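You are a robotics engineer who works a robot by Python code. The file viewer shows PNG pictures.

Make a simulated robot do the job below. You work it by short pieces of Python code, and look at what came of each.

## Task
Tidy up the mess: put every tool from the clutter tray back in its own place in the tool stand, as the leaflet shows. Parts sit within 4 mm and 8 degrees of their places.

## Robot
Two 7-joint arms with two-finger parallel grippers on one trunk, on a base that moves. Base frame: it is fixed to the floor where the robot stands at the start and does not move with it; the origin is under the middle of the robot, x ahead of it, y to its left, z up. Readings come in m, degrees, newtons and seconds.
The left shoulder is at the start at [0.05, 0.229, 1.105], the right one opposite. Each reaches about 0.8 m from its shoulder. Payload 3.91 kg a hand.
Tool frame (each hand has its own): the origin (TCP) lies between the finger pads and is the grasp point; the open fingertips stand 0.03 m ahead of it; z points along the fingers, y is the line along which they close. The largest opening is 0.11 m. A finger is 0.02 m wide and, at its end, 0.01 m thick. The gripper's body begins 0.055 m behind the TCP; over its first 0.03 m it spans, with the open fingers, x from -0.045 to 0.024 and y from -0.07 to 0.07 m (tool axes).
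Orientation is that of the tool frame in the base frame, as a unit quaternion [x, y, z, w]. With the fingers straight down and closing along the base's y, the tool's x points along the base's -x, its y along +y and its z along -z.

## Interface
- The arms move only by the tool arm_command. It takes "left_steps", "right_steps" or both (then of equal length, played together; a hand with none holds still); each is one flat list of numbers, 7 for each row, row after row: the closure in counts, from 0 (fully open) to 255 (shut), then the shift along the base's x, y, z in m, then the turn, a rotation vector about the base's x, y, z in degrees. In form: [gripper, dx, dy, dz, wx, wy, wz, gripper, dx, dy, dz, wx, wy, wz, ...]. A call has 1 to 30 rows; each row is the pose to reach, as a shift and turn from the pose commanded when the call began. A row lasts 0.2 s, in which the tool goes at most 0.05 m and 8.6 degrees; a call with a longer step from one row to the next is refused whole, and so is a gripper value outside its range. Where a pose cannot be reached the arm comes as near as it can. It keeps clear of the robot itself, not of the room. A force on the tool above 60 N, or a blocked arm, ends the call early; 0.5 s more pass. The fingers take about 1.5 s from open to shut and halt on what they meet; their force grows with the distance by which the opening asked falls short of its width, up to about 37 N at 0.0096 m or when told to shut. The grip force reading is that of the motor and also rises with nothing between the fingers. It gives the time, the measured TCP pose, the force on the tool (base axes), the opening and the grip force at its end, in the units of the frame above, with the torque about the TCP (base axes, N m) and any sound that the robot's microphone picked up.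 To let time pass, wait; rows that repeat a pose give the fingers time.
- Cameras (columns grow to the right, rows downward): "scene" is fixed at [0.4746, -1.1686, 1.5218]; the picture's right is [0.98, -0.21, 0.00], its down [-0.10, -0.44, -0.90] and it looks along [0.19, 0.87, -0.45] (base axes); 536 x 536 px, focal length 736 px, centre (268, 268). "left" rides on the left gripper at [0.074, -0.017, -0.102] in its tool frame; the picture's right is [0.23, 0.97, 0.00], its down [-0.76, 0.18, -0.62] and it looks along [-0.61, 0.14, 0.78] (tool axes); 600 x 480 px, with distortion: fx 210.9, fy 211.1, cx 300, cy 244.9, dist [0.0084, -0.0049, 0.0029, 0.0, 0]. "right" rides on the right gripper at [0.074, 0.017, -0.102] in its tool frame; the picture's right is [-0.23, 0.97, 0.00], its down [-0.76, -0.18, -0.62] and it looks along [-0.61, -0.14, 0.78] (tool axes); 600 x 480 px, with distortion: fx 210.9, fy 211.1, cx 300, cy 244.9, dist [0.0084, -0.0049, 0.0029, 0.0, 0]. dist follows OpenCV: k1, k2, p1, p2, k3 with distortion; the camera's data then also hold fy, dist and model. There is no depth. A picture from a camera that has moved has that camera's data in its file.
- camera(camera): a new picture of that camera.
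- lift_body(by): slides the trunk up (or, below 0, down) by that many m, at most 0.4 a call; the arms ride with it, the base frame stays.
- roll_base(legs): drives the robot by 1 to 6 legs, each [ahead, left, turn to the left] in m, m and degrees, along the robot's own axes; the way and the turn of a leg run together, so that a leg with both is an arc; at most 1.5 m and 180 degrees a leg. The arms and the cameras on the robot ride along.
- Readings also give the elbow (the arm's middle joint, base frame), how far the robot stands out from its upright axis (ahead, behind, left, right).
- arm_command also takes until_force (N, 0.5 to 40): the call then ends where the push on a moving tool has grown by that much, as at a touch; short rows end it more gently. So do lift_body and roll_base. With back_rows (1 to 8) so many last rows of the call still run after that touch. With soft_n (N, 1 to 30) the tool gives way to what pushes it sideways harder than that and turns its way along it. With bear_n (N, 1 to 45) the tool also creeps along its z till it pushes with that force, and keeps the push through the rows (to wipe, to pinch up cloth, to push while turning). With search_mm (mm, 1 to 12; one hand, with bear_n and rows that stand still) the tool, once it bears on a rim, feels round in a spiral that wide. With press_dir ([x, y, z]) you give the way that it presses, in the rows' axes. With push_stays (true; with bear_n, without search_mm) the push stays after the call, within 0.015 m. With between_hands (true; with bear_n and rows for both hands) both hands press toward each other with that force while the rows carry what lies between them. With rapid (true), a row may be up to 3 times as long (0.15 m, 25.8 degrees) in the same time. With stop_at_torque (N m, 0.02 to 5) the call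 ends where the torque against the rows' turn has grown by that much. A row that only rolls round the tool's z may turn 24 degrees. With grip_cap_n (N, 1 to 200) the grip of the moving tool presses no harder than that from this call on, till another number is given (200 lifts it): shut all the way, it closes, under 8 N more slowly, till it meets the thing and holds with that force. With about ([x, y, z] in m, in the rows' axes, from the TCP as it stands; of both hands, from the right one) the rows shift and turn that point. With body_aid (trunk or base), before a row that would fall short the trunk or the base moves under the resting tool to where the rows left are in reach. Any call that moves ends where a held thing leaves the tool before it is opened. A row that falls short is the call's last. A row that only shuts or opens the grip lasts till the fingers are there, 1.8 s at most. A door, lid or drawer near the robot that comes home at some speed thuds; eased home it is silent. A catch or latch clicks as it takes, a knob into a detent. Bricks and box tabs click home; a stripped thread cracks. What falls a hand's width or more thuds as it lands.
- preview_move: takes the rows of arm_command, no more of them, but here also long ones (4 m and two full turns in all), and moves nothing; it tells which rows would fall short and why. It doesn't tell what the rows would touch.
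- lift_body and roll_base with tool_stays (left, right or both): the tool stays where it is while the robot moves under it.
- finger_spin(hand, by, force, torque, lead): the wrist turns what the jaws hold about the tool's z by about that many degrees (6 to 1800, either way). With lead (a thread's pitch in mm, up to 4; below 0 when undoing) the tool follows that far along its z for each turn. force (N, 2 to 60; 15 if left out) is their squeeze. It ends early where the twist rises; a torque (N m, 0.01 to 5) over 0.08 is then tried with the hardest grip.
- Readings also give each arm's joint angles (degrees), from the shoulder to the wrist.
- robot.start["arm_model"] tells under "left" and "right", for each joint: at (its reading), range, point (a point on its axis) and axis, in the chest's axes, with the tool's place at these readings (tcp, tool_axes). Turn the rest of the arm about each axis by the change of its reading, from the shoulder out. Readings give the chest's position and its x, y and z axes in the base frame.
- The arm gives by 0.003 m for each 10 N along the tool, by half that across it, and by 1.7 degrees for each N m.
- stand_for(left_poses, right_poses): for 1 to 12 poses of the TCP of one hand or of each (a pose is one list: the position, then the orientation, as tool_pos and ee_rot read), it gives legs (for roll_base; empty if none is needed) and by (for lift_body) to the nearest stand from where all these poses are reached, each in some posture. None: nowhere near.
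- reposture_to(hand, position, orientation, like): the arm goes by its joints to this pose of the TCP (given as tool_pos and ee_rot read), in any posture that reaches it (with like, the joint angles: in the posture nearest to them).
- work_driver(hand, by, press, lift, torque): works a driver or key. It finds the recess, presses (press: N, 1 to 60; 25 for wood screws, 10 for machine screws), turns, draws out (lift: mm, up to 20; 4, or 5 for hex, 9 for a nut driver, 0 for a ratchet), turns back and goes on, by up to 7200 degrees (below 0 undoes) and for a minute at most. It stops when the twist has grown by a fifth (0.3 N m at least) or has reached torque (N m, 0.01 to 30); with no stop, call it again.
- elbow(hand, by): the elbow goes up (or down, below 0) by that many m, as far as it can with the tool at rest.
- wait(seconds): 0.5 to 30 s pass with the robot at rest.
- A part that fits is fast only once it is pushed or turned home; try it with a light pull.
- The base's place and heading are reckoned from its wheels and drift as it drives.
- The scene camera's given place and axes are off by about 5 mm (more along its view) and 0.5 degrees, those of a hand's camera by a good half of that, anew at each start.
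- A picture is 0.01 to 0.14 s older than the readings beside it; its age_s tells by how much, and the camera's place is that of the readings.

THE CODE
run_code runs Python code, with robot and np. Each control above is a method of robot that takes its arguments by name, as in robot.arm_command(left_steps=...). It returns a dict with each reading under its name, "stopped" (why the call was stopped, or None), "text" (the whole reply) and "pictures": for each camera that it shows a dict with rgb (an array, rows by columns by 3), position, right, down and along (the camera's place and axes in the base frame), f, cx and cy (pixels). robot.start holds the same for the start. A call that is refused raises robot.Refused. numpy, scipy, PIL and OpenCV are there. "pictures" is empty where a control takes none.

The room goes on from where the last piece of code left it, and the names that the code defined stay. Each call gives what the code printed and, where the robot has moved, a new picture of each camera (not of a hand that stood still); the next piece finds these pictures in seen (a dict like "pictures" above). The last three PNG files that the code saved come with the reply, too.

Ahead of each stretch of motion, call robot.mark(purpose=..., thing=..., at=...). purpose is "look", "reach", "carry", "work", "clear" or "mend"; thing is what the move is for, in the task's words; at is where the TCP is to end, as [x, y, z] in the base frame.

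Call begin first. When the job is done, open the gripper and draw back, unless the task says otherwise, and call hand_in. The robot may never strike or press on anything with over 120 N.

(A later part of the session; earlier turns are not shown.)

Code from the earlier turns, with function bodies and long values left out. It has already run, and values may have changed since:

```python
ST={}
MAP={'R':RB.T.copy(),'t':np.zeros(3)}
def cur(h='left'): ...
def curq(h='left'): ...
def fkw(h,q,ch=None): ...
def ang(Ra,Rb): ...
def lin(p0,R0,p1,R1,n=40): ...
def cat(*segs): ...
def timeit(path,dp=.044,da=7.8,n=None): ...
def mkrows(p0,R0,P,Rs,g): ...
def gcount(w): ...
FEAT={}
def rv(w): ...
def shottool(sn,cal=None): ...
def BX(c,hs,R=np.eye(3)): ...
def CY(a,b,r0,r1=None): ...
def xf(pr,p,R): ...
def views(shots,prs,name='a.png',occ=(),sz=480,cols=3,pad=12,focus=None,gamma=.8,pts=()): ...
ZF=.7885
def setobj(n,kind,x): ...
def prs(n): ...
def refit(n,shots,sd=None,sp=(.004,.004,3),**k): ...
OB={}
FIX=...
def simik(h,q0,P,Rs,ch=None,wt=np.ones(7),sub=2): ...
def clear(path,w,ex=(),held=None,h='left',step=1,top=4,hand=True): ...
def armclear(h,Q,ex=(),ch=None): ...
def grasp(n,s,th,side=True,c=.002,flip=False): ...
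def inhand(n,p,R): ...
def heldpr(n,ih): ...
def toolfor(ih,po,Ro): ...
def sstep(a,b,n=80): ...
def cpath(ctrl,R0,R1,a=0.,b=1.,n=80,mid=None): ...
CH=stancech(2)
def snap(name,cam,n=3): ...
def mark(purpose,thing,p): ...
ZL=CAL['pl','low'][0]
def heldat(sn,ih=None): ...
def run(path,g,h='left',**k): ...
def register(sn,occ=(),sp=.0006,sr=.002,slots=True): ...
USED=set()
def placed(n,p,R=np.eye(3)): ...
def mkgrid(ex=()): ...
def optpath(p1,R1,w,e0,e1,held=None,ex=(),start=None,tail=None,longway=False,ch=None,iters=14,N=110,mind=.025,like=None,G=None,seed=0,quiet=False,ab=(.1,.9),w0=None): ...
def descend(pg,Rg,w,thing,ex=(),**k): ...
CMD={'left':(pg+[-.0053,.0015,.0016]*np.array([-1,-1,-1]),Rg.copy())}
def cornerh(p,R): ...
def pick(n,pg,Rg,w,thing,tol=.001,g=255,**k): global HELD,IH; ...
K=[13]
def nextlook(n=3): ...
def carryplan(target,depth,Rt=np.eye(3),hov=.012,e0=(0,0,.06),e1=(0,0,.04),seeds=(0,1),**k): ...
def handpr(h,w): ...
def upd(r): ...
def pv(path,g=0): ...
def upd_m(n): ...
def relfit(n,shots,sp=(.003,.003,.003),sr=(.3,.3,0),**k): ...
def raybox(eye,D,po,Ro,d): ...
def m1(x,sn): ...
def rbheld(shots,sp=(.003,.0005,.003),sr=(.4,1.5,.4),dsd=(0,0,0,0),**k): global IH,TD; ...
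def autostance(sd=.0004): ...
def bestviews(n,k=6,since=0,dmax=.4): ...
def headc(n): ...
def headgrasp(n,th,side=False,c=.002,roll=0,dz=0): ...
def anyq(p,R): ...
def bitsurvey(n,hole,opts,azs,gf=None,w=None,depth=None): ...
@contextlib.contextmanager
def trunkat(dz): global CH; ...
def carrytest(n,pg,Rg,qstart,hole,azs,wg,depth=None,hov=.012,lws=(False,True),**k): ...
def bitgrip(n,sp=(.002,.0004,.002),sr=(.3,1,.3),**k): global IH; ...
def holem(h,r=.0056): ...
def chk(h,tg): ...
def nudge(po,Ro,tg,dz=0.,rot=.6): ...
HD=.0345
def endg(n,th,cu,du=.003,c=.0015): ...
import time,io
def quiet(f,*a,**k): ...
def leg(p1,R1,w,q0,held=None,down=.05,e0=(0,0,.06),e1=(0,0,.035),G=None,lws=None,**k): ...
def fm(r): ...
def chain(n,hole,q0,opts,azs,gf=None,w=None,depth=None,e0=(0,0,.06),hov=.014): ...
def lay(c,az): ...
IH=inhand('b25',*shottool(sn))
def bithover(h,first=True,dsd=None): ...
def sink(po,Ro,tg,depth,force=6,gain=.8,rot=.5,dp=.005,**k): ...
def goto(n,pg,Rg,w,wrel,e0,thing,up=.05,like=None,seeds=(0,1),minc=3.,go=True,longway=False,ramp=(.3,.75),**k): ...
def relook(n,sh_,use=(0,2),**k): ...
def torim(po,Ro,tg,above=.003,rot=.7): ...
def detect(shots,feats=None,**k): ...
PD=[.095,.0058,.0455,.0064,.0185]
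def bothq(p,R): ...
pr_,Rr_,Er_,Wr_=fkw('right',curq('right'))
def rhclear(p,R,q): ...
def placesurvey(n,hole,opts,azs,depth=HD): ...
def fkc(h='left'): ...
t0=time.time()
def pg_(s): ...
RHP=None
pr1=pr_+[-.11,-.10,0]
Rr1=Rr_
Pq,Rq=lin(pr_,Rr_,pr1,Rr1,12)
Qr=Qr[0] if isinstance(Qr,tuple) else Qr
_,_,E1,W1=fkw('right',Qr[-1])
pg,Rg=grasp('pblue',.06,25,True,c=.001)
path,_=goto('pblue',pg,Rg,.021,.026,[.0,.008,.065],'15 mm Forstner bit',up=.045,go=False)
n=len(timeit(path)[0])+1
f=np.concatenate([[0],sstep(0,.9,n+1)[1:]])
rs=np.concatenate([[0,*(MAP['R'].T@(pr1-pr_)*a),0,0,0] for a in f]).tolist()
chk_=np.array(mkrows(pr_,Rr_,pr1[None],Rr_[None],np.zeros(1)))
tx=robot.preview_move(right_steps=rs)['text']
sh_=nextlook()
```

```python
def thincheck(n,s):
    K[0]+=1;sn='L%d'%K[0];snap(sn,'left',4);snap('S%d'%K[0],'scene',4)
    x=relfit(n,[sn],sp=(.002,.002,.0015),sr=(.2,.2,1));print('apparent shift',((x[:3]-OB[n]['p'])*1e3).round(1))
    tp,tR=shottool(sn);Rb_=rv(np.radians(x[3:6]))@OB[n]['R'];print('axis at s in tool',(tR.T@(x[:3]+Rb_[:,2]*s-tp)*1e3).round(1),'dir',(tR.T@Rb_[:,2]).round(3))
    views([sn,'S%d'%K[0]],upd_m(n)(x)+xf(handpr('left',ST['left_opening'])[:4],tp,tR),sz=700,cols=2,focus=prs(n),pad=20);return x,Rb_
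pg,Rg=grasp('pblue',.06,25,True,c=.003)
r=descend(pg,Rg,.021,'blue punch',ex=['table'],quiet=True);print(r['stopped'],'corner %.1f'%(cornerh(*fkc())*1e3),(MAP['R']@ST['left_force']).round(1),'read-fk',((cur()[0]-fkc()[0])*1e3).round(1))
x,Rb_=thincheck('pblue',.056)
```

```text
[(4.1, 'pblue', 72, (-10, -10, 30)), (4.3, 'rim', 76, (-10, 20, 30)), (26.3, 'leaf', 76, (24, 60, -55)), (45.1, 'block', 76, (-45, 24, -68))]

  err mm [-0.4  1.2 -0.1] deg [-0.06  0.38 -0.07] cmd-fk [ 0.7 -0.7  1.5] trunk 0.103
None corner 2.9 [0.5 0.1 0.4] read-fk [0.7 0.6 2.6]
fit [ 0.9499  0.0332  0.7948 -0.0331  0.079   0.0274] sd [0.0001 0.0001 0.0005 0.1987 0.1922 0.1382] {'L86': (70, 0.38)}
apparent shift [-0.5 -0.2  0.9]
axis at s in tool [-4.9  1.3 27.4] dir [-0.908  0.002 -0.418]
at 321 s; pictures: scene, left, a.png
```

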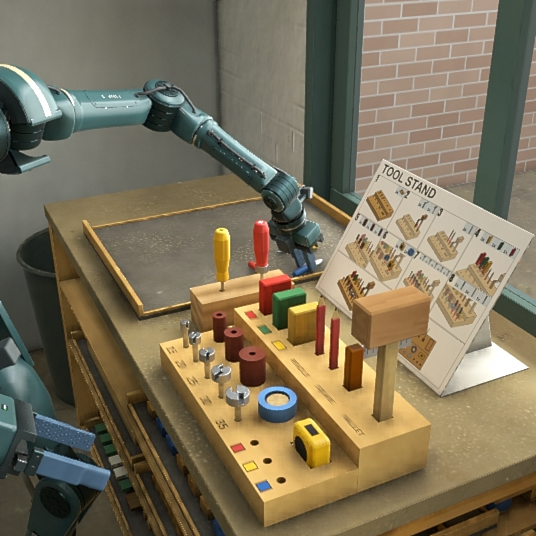

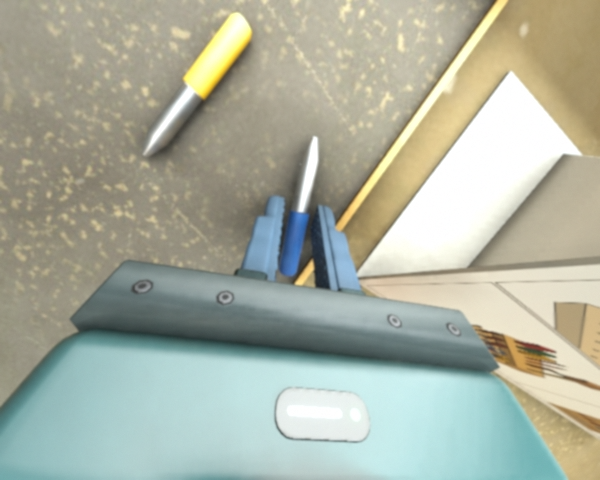

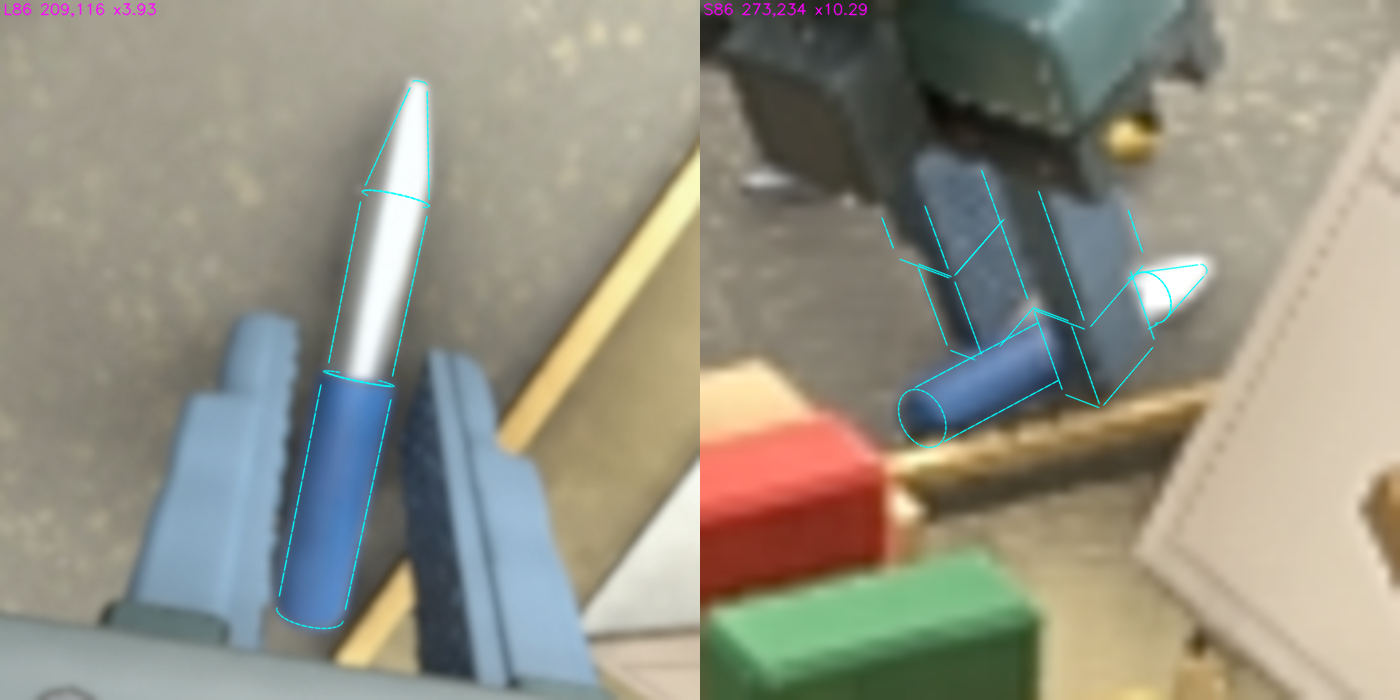

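```python
OB['pblue']['p']=x[:3].copy();OB['pblue']['R']=Rb_
p,R=fkc();r=run(lin(p,R,p+R[:,1]*.001+[0,0,-.0012],R,5),gcount(.021),gend=255,blend=0,n=1);HELD='pblue';print('corner %.1f'%(cornerh(*fkc())*1e3))
sn=bitgrip('pblue',sp=(.0012,.0004,.0012),sr=(.4,.3,.4))
tgt=FEAT['pb']['X'].copy();Rt=Rz(np.array(42.))
path,ok=carryplan(tgt,HD,Rt=Rt,hov=.012,e0=(-.008,.006,.065),e1=(-.003,.003,.04));print(ok,path[0][::10].round(3).tolist())
print(clear(toolfor(IH,tgt-[0,0,HD],Rt),.022,ex=['pblue'],top=4))
```

```text
t 321.8  | p [0.8923 0.0108 0.8222] F [0.1 0.1 0.3] T [-0.05  0.01  0.04] open 0.0127 gf 36.8 q [ 64.  78. -94.  75.  64. -57. -90.] elb [0.64 0.17 1.14]
  err mm [ 0.5 -0.1  0.1] deg [-0.05 -0.07 -0.01] cmd-fk [ 0.2 -0.6  1.5] trunk 0.103
corner 1.8
read-fk [0.  1.7 1.5] ih [ 0.046  -0.      0.0496]
shift [0.5 0.6 0.3] turn [ 0.  -0.1 -0.2] d [95.   5.8 45.5  6.4 18.5] | end [0.9506 0.033  0.7947] axis [-0.922 -0.387  0.003] yaw -67.2
cost 30.2 rows 22 endq [ 57.   2. -82.  55. -10. -60.  91.] margin [90. 25. 53. 35. 91. 39. 81.] mid clear 38 arm 30 ikerr 1.2 zmax 1.02
cost 30.2 rows 22 endq [ 57.   2. -83.  55. -10. -60.  92.] margin [88. 25. 53. 38. 86. 34. 80.] mid clear 38 arm 30 ikerr 1.5 zmax 1.02
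[(4.1, 'rim', 0, (-40, 7, 10)), (19.6, 'stand', 117, (47, 2, 50)), (24.5, 'leaf', 0, (24, 60, -55)), (36.2, 'sd', 27, (-45, -24, -60))]
every row is in reach
True [[0.892, 0.009, 0.821], [0.881, -0.004, 0.88], [0.863, -0.047, 0.929], [0.834, -0.106, 0.969], [0.793, -0.168, 0.999], [0.744, -0.231, 1.019], [0.695, -0.293, 1.025], [0.65, -0.352, 1.017], [0.611, -0.408, 0.999], [0.576, -0.461, 0.978], [0.547, -0.51, 0.956], [0.529, -0.546, 0.93]]
[(6.8, 'stand', 0, (10, -21, 30)), (17.7, 'b35', 0, (16, 60, -82)), (26.7, 'tape', 0, (-10, 21, 30)), (36.6, 'table', 0, (86, -6, -96))]
at 322 s; pictures: scene, left, a.png
```

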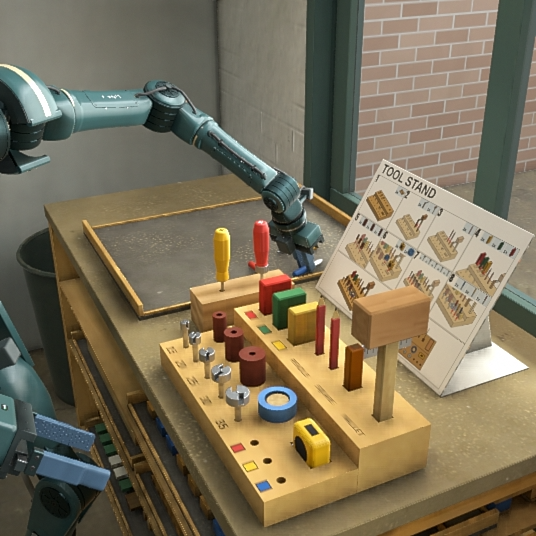

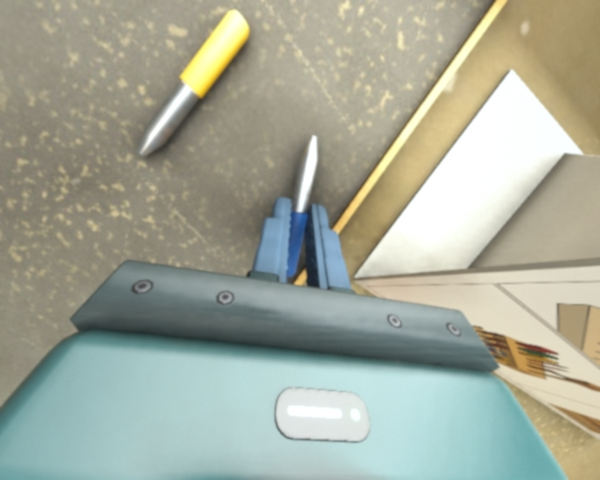

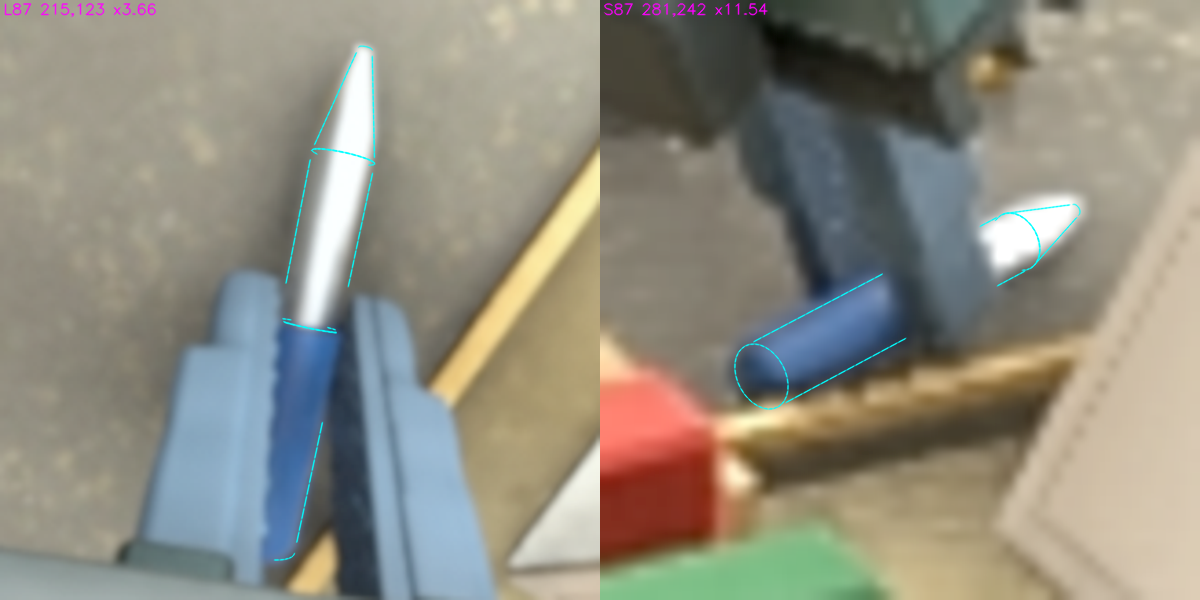

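```python
mark('carry','blue punch',path[0][-1]-[0,0,.012+HD])
r=run(path,255,dp=.04);assert not r['stopped']
def holem(h,r=None): X=FEAT[h]['X'];return [CY(X-[0,0,1e-5],X,r or (.0056 if h[0]=='h' else .0068))]
po,Ro,sh_=bithover('pb')
views(sh_,heldat(sh_[0])+holem('pb'),sz=450,focus=[BX(tgt+[0,0,.01],[.01,.01,.016])],pad=4,name='b.png')
```

```text
t 326.8  | p [ 0.5245 -0.5598  0.8966] F [-0.5  0.2  0.1] T [0.03 0.   0.  ] open 0.0127 gf 37.4 q [ 61.   5. -83.  63.  -4. -65.  88.] elb [ 0.52 -0.16  1.03]
  err mm [-0.5  0.1 -2.6] deg [ 0.25  0.38 -0.03] cmd-fk [ 0.5 -0.1  2.6] trunk 0.103
R88 no marks
 drop lr [-0.  -1.4]  L88 5 marks, rms 0.46 corr [-0.6  0.3 -0.8 -0.7 -1.3  0.6]
shift [-1.4 -0.1  1.6] turn [0.  0.8 0. ] d [95.   5.8 45.5  6.4 18.5] | end [ 0.5415 -0.5793  0.8327] axis [ 0.014 -0.014  1.   ] yaw 42.0
off [-0.6 -0.4  8.9]
at 327 s; pictures: scene, left, a.png, b.png
```

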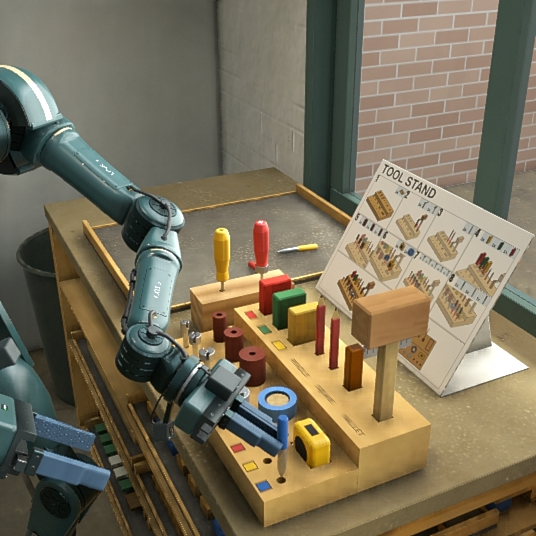

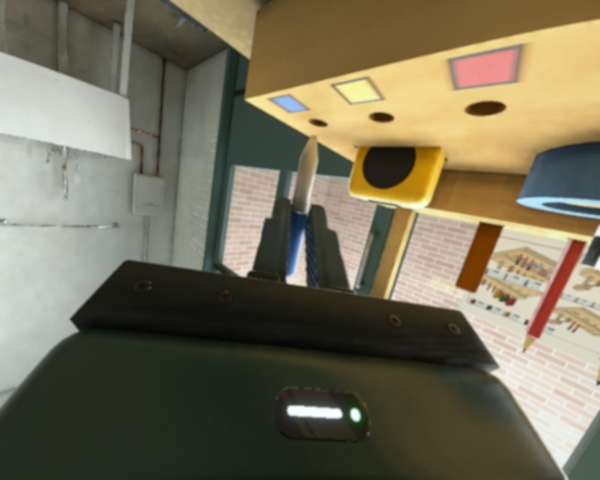

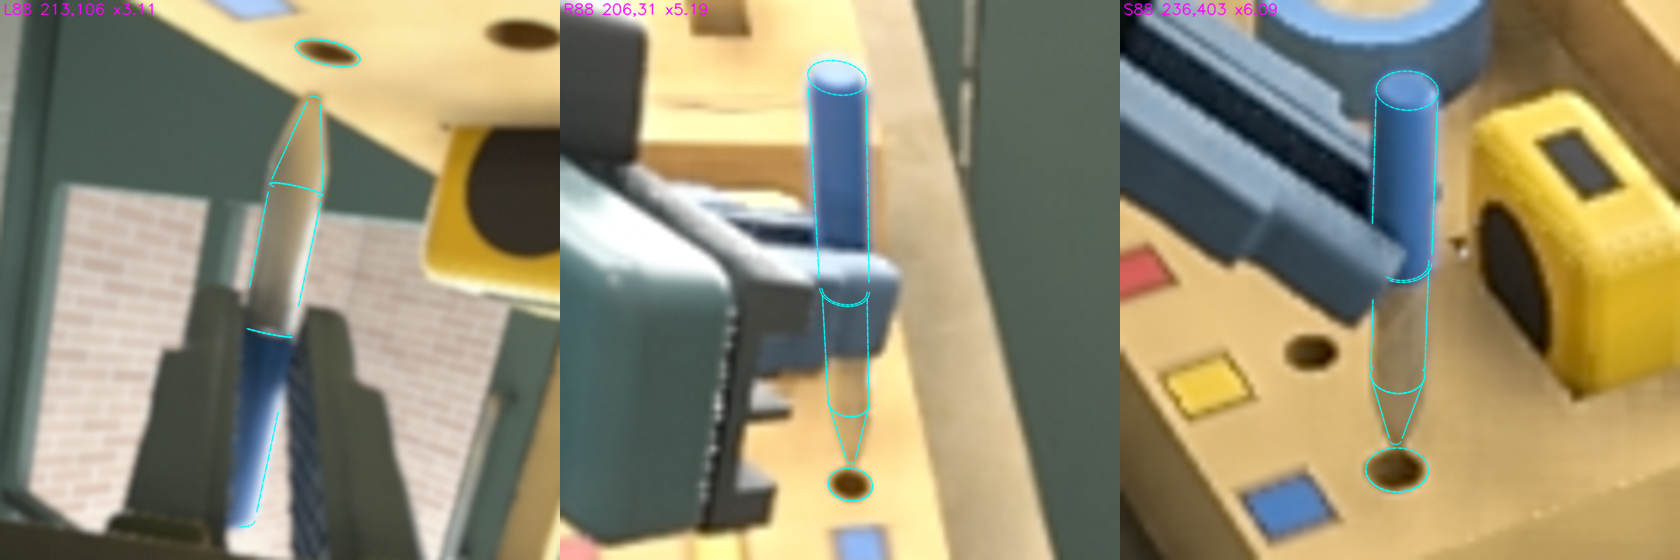

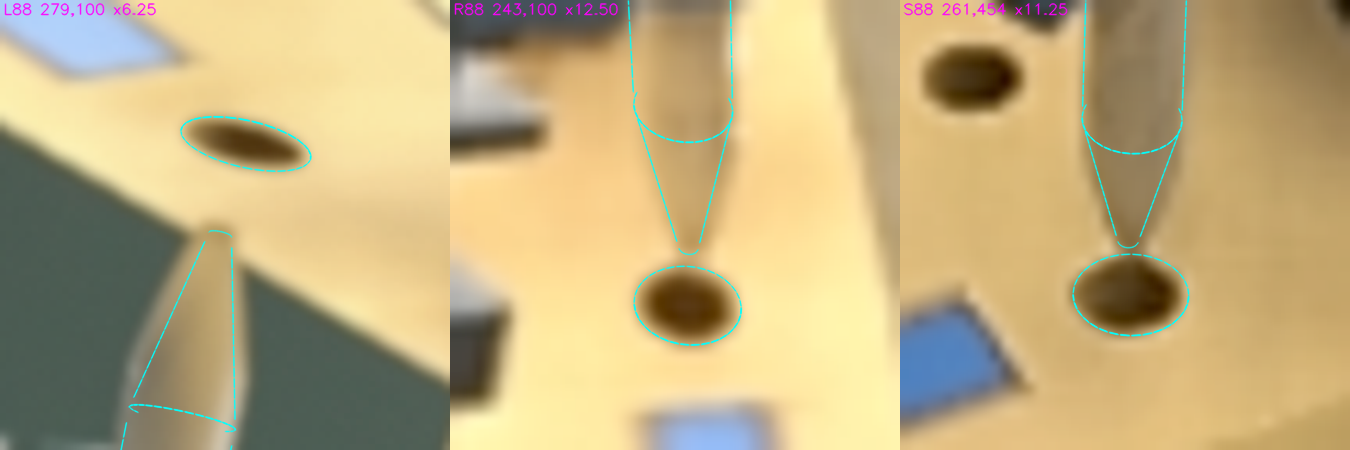

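```python
e=sink(po,Ro,tgt,HD+.001,force=7,rot=.7,gain=.7)
print('finger above stand %.1f'%((cornerh(*fkc())+ZF-ZL)*1e3))
po,Ro,sh_=chk('pb',tgt)
```

```text
t 329.2  | p [ 0.5246 -0.5583  0.8519] F [ 1.3  0.7 -0.2] T [0.03 0.01 0.01] open 0.0127 gf 36.9 q [ 57.   2. -84.  56.  -9. -60.  93.] elb [ 0.5  -0.16  1.01]
  end rel. to rim [  0.5  -0.  -35.1] F [ 1.3  0.7 -0.2]
finger above stand 6.6
R89 no marks
shift [ 0.3 -1.4 -1. ] turn [ 0.1 -0.4  0.3] d [95.   5.8 45.5  6.4 18.5] | end [ 0.5418 -0.5796  0.7897] axis [ 0.003 -0.001  1.   ] yaw 41.8
[ -0.4  -0.7 -34.1]
at 329 s; pictures: scene, left, a.png
```

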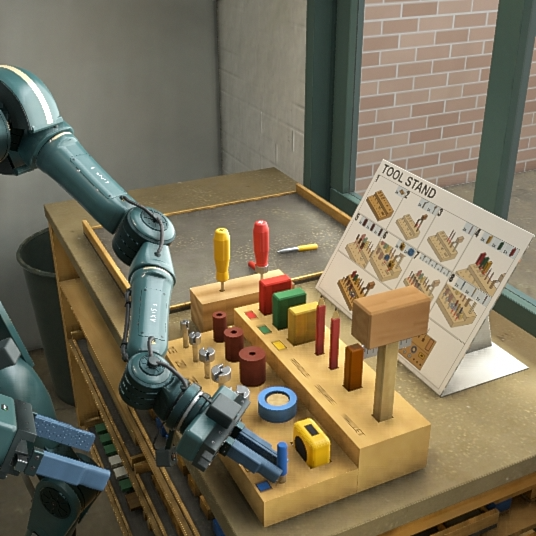

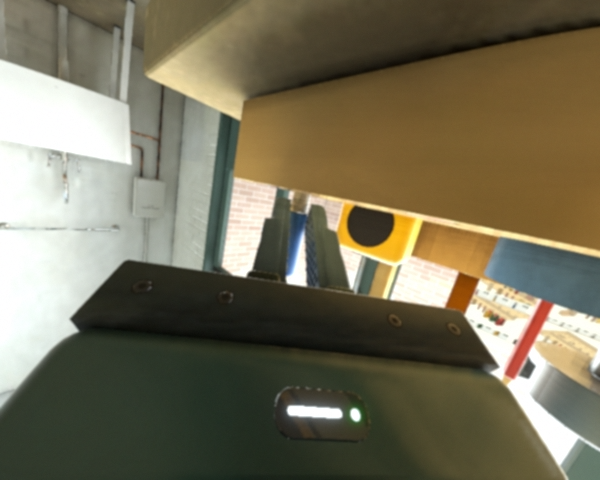

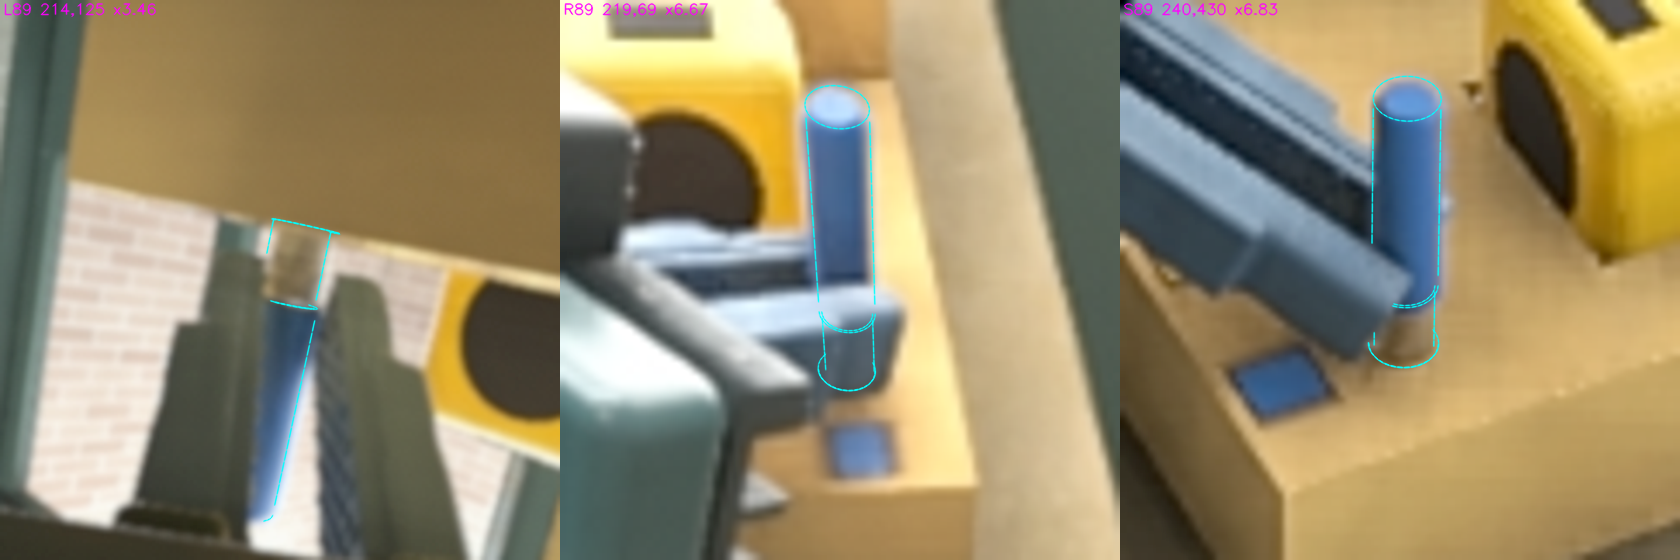

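```python
PD=[.0955,.0062,.0455,.0069,.017]
OB['pblue']['d']=np.array(PD);placed('pblue',[*tgt[:2],ZL-.035]);USED.add('pb');HELD=None
setobj('pyellow','punch',[*OB['pyellow']['x'][:3],*PD]);refit('pyellow',['L85','L86','L87'],sd=[.002,.0005,.002,.0005,.002],sp=(.002,.002,1),rngs=(3,2,1.5));views(['L85','L86','L87'],prs('pyellow'),sz=500)
print(CH[0]);DZ=-.125;t0=time.time();G=mkgrid()
for th,s,side in [(3,.07,False),(3,.07,True)]:
    pg,Rg=grasp('pyellow',s,th,side,c=.0015)
    for lw in (False,True):
        a=leg(pg+[0,0,.045-DZ],Rg,.024,curq(),G=G,e0=(-.025,.028,.04),e1=(0,0,.01),lws=(lw,),down=.045);print(th,s,side,fm(a),'ang %.0f'%ang(fkc()[1],Rg))
        if a['c']>60: continue
        with trunkat(DZ):
            ih=inhand('pyellow',pg,Rg)
            for az in (-32,):
                ph,Rh=toolfor(ih,FEAT['py']['X']+[0,0,.012],Rz(np.array(az+90.)));b=leg(ph,Rh,.013,a['q'],held=heldpr('pyellow',ih),down=.047,G=mkgrid(['pyellow']),e0=(-.02,0,.05),e1=(-.003,.002,.04))
                print('    az',az,fm(b),clear((ph-[0,0,.047],Rh),.022,ex=['pyellow'],top=4))
print(time.time()-t0)
```

```text
fit [ 0.8795  0.115  -8.4221  0.0953  0.0061  0.0461  0.0068  0.0168] sd [0.0002 0.0001 0.1038 0.0002 0.0001 0.0001 0.     0.0005] {'L85': (69, 0.51), 'L86': (73, 0.38), 'L87': (74, 0.37)}
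[ 0.139  -0.0235  1.18  ]
3 0.07 False c43 r28 m22(j6) [  89   74 -105   32  -76   85    4] ang 146
    az -32 c33 r26 m11(j5) [  92  -10 -136   69 -153   90  131] [(7.3, 'stand', 0, (-22, -60, -55)), (15.7, 'pblue', 0, (10, 21, 30)), (17.9, 'b35', 0, (24, -60, -55)), (21.1, 'table', 0, (-45, -24, -60))]
3 0.07 False c87 r34 m-1(j7) LW [  51   59   13   32   20 -104  173] ang 146
3 0.07 True c28 r22 m13(j6) [ 60  72 -45  32  72 -94   3] ang 78
    az -32 c34 r26 m12(j6) [  74    1 -104   69   -6  -94  109] [(5.3, 'stand', 0, (24, 60, -55)), (15.7, 'pblue', 0, (-10, -21, 30)), (18.0, 'b35', 0, (-22, 60, -55)), (29.7, 'table', 0, (86, -6, -96))]
3 0.07 True c91 r47 m-5(j7) LW [  98   73 -122   32  -67   82 -177] ang 78
21.073684453964233
at 329 s; pictures: a.png
```

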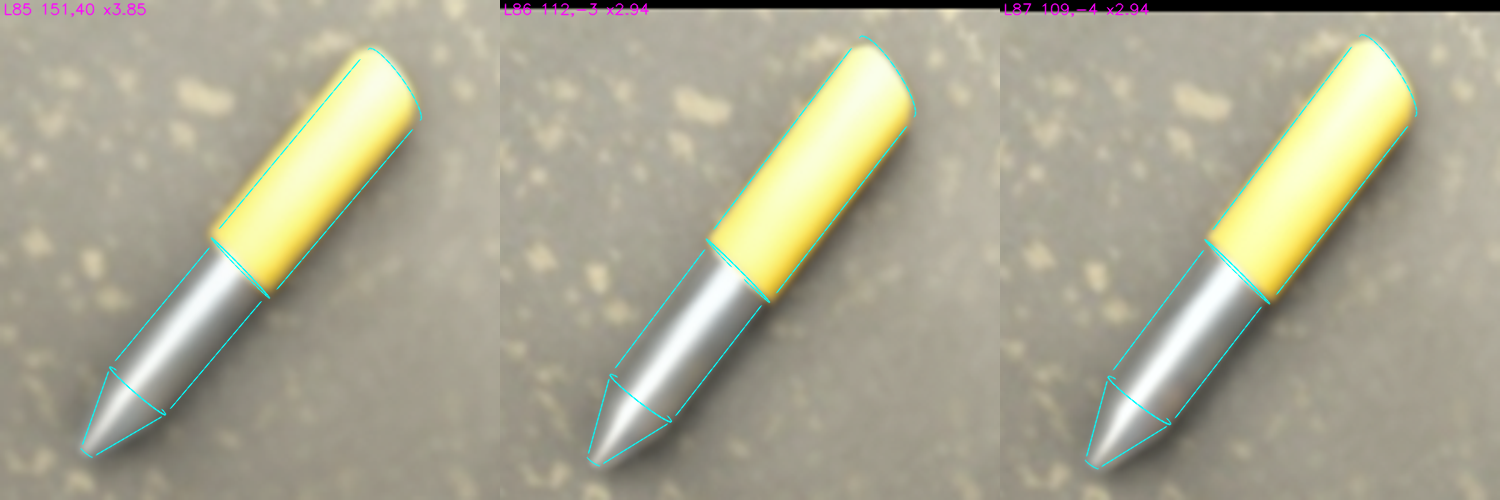

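```python
pg,Rg=grasp('pyellow',.074,3,True,c=.0015);pre=pg+[-.006,0,.045-DZ];G=mkgrid()
res=[optpath(pre,Rg,.024,np.array([-.022,.022,.05]),np.array([-.03,-.02,.005]),tail=lin(pre,Rg,pre+[.006,0,-.045],Rg,4),G=G,seed=s_,like=np.array([70,76,-70,28,85,-90,0.])) for s_ in (0,1,2)]
path,c,Q=min(res,key=lambda x:x[1]);c0=clear((path[0][:40],path[1][:40]),.024,step=1);c1=clear((path[0][40:],path[1][40:]),.024,step=2,top=2)
tx=pv(cat(path,lin(pre,Rg,pre+[.006,0,-.045],Rg)));print(c0,c1,tx);print(path[0][::10].round(3).tolist());print(Q[::5].round().astype(int),armclear('left',Q))
with trunkat(DZ): print('arm after lowering',armclear('left',Q[-1]),armclear('left',Q[-5]))
```

```text
cost 29.3 rows 22 endq [ 70.  72. -65.  28.  82. -91.   2.] margin [95. 25. 63. 23. 77. 18. 79.] mid clear 30 arm 23 ikerr 2.5 zmax 1.02
cost 29.2 rows 21 endq [ 70.  72. -65.  28.  82. -91.   2.] margin [95. 25. 63. 23. 77. 18. 79.] mid clear 29 arm 24 ikerr 2.2 zmax 1.01
cost 29.3 rows 22 endq [ 70.  72. -64.  28.  81. -91.   2.] margin [95. 25. 63. 23. 77. 18. 79.] mid clear 31 arm 25 ikerr 2.3 zmax 1.01
[(4.7, 'pblue', 0, (-10, -12, 23)), (6.5, 'stand', 0, (10, 22, 30)), (16.6, 'b35', 0, (16, 60, -82)), (25.6, 'tape', 0, (-10, 22, 30))] [(38.3, 'penB', 12, (-10, 22, 30)), (42.5, 'yellow', 12, (10, 22, 30))] every row is in reach
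[[0.525, -0.559, 0.852], [0.504, -0.541, 0.887], [0.493, -0.522, 0.902], [0.508, -0.49, 0.917], [0.557, -0.437, 0.944], [0.626, -0.368, 0.976], [0.698, -0.291, 0.999], [0.758, -0.212, 1.005], [0.807, -0.135, 1.0], [0.847, -0.058, 0.994], [0.881, 0.015, 0.992], [0.912, 0.074, 0.992]]
[[ 57   2 -84  56  -9 -60  93]
 [ 58   7 -83  73  -7 -71  89]
 [ 58  15 -82  87  -5 -75  87]
 [ 59  34 -78 105   5 -74  83]
 [ 63  58 -71 115  31 -68  73]
 [ 67  75 -66 109  61 -68  58]
 [ 68  83 -65  94  80 -77  44]
 [ 68  84 -65  75  87 -88  32]
 [ 71  81 -65  51  84 -96  16]
 [ 74  75 -65  33  80 -95   5]] [(22, 'sd'), (71, 'b20')]
arm after lowering [(123, 'leaf'), (162, 'sd')] [(134, 'leaf'), (176, 'rim')]
at 329 s; pictures: scene
```

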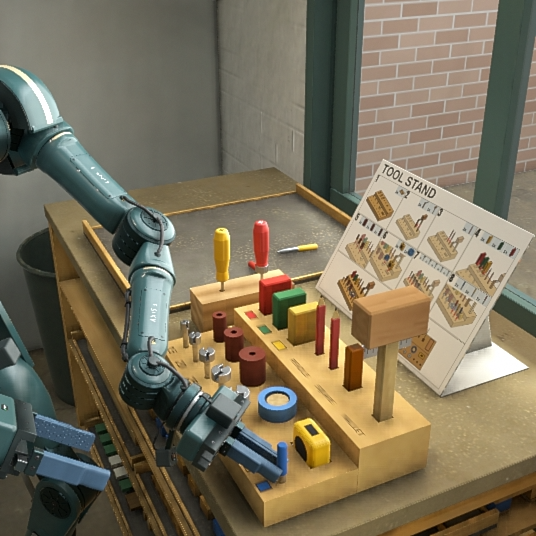

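```python
import inspect
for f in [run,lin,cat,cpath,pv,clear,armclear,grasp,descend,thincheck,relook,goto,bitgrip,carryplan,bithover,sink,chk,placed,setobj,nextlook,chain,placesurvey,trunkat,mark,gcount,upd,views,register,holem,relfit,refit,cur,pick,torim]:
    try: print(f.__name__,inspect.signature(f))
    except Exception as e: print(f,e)
print(len(path[0]),np.round(path[0][0],4),np.round(path[0][-1],4),np.round(pg,4),np.round(pre,4),DZ,HELD)
print(np.round(curq(),1))
print({k:(np.round(OB[k]['p'],4).tolist()) for k in OB if k.startswith('p')})
```

```text
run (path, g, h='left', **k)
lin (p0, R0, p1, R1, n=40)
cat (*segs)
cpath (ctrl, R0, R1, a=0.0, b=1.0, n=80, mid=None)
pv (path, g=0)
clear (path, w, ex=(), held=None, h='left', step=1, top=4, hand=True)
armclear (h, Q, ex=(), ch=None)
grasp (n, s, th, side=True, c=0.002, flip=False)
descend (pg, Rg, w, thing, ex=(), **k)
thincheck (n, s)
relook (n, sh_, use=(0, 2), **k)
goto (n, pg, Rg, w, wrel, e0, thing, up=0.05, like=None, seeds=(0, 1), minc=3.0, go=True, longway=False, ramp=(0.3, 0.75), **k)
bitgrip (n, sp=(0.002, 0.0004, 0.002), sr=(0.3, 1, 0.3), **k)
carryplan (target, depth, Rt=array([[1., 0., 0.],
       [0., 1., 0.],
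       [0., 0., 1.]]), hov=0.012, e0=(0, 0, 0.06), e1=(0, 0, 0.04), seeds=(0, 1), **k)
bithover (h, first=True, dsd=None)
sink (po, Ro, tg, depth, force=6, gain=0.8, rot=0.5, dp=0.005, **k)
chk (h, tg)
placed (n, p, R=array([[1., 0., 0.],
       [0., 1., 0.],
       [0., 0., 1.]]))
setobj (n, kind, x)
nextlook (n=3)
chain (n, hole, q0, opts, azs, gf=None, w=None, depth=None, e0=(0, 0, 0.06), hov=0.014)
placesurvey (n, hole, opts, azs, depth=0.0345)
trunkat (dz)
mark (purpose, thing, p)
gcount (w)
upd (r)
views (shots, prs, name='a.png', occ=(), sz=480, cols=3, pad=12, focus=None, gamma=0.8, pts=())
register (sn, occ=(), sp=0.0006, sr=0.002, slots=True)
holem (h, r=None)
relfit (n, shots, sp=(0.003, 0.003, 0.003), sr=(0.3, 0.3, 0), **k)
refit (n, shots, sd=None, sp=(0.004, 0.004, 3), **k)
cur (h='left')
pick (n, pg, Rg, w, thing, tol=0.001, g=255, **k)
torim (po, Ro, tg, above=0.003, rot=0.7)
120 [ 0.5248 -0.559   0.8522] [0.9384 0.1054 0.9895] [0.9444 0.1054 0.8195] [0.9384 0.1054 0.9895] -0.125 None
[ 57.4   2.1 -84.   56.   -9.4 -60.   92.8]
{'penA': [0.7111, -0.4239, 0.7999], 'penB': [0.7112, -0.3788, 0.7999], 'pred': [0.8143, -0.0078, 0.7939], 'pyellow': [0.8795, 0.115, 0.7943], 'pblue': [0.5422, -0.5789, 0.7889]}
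at 329 s; pictures: none, as the robot has not moved
```

```python
mark('clear','blue punch',path[0][-1])
r=run(path,gcount(.024),gstart=gcount(.024))
print(r.get('stopped') if isinstance(r,dict) else r)
print(np.round(cur()[0],4),np.round(curq(),1))
```

```text
t 334.3  | p [0.9384 0.1071 0.9868] F [0.6 0.4 0.3] T [-0.01  0.02  0.  ] open 0.0243 gf 0.0 q [ 77.  74. -66.  32.  79. -97.   4.] elb [0.65 0.15 1.17]
  err mm [ 0.9  1.3 -2.8] deg [ 0.04  0.65 -0.3 ] cmd-fk [-0.9 -1.3  2.8] trunk 0.103
None
[0.9384 0.1071 0.9868] [ 76.9  74.4 -66.1  32.5  78.9 -96.7   3.7]
at 334 s; pictures: scene, left
```

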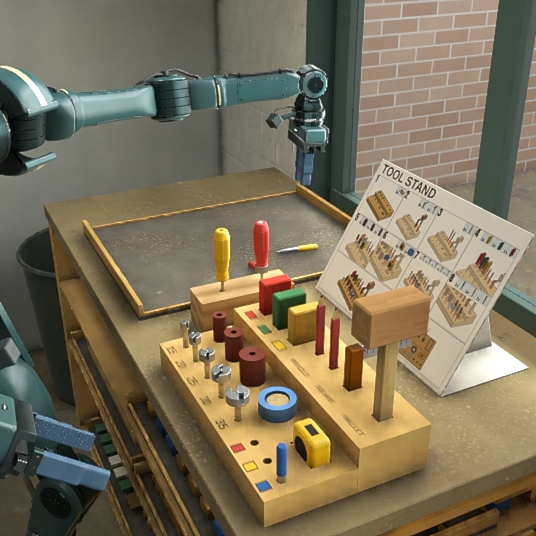

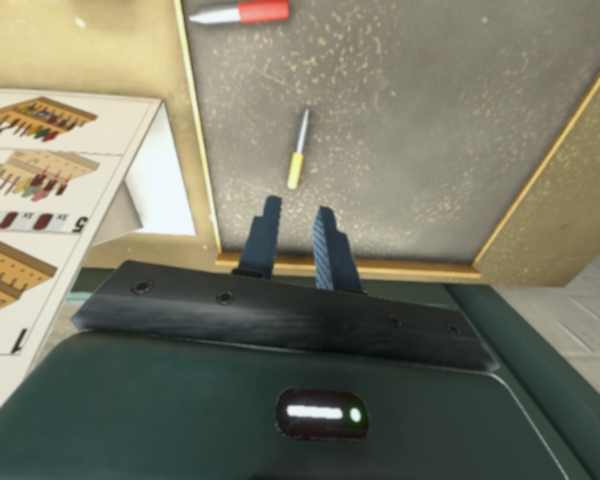

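```python
mark('reach','yellow punch',pg)
r=robot.lift_body(by=DZ,tool_stays='right'); upd(r); CMD['left']=None
print(r['stopped'], np.round(cur()[0],4), np.round(curq(),1))
sh_=nextlook()
old=OB['pyellow']['p'].copy()
relook('pyellow',sh_,use=(0,))
print(np.round(OB['pyellow']['p']-old,4))
```

```text
None [0.9394 0.1073 0.8626] [ 77.   74.4 -66.4  32.6  79.  -96.5   3.9]
fit [ 0.8807  0.1157 -8.4159  0.0953  0.0061  0.0461  0.0068  0.0168] sd [0.0001 0.0002 0.1861 0.     0.     0.     0.     0.    ] {'L90': (68, 0.32)}
[1.1 0.7 0. ]
[0.0011 0.0007 0.    ]
at 337 s; pictures: scene, left, a.png
```

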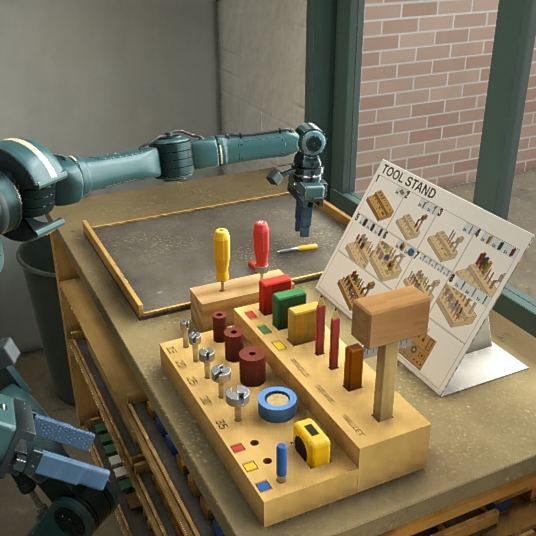

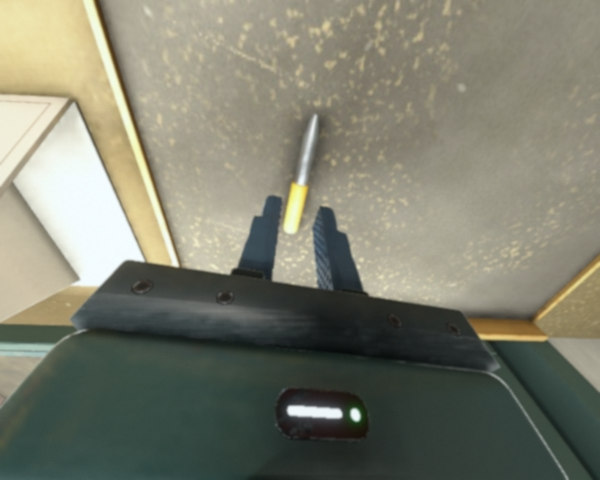

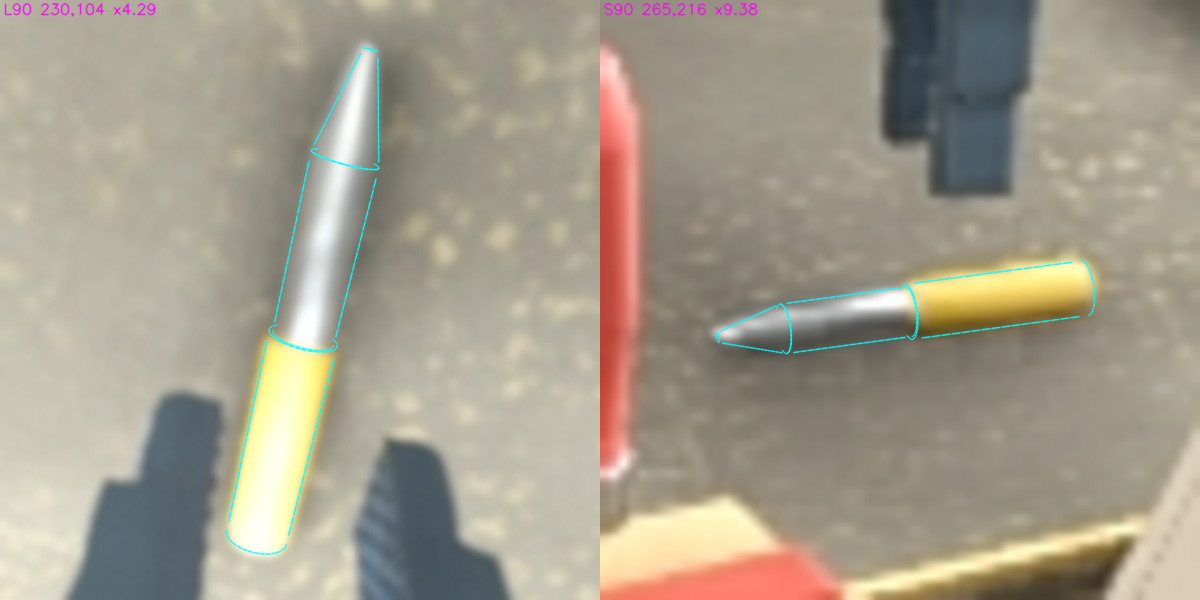

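```python
pg,Rg=grasp('pyellow',.074,3,True,c=.003)
print(np.round(pg,4))
descend(pg,Rg,.024,'yellow punch',ex=['table'],quiet=True)
print(np.round(cur()[0],4),np.round(curq(),1))
x,Rb_=thincheck('pyellow',.064)
```

```text
[0.9456 0.1061 0.821 ]
[(5.2, 'pyellow', 72, (-10, 12, 30)), (94.7, 'rim', 76, (-10, -27, 3))]

  err mm [-0.9 -0.9 -0.5] deg [ 0.41 -0.02  0.19] cmd-fk [0.9 0.9 0.5] trunk 0.228
[0.9447 0.1062 0.8206] [ 70.6  71.6 -65.4  28.   81.5 -90.6   2.4]
fit [0.8797 0.1153 0.7963 0.0052 0.0361 0.4359] sd [0.0001 0.0001 0.0004 0.1997 0.1843 0.1223] {'L91': (104, 0.32)}
apparent shift [-0.9 -0.4  2. ]
axis at s in tool [ 0.4  0.8 24.3] dir [-0.999  0.004 -0.052]
at 338 s; pictures: scene, left, a.png
```

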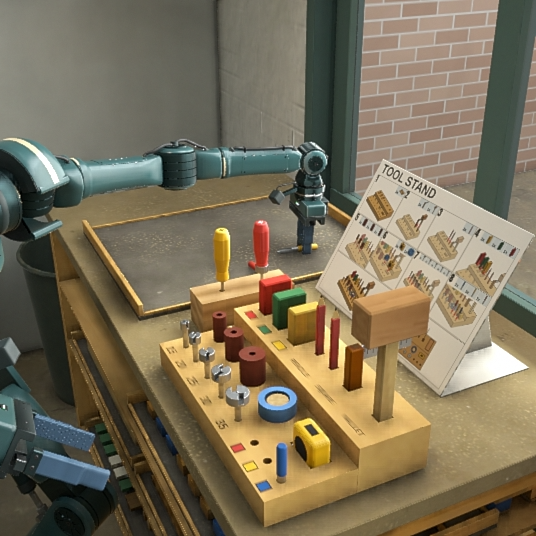

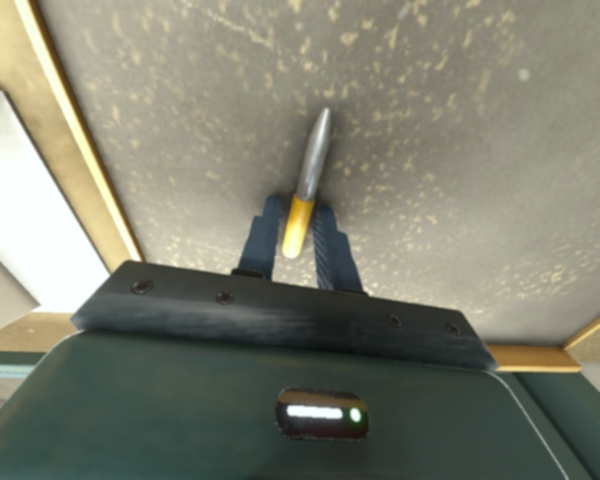

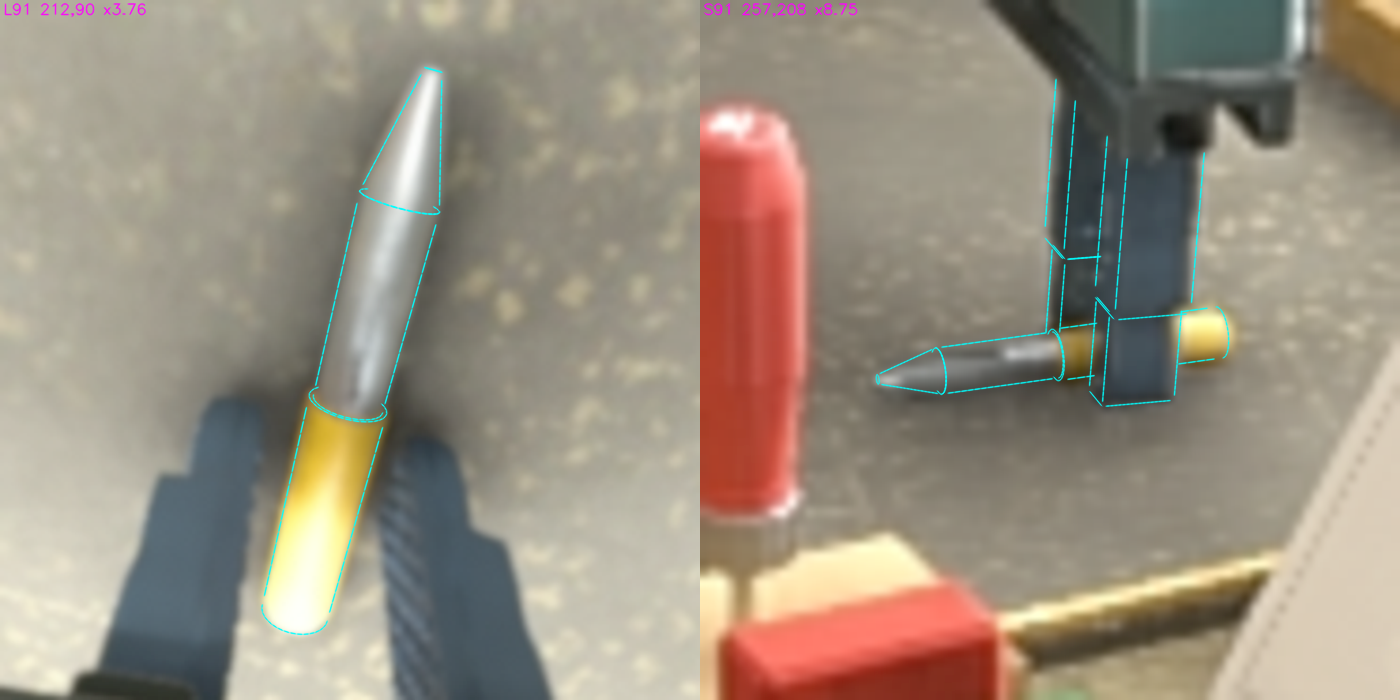

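```python
print(np.round(OB['pyellow']['R'],3)); print(np.round(Rb_,3))
OB['pyellow']['p']=np.array(x[:3]); OB['pyellow']['R']=Rb_
p0,R0=cur()
mark('reach','yellow punch',p0)
run(lin(p0,R0,p0+np.array([0,0,-.0003]),R0),gcount(.024),gend=255,blend=0,n=1); HELD='pyellow'
bitgrip('pyellow',sp=(.0012,.0004,.0012),sr=(.4,.3,.4))
```

```text
[[ 0.146 -0.     0.989]
 [ 0.989  0.    -0.146]
 [ 0.     1.     0.   ]]
[[ 0.139  0.001  0.99 ]
 [ 0.99  -0.    -0.139]
 [ 0.     1.    -0.001]]
t 339.2  | p [0.946  0.1056 0.821 ] F [-0.4 -0.4  0.4] T [-0.01 -0.01  0.  ] open 0.0124 gf 37.2 q [ 71.  72. -65.  28.  81. -91.   2.] elb [0.65 0.14 1.03]
  err mm [0.5 0.1 0.6] deg [-0.16 -0.06 -0.  ] cmd-fk [ 0.4  0.8 -0.1] trunk 0.228
read-fk [ 0.8 -0.8  0.1] ih [ 0.0647 -0.      0.028 ]
shift [ 0.1 -0.  -0.2] turn [ 0.   0.1 -0.1] d [95.3  6.1 46.1  6.8 16.8] | end [0.8797 0.1158 0.7966] axis [ 0.99  -0.141 -0.002] yaw 81.9
at 339 s; pictures: scene, left, a.png
```

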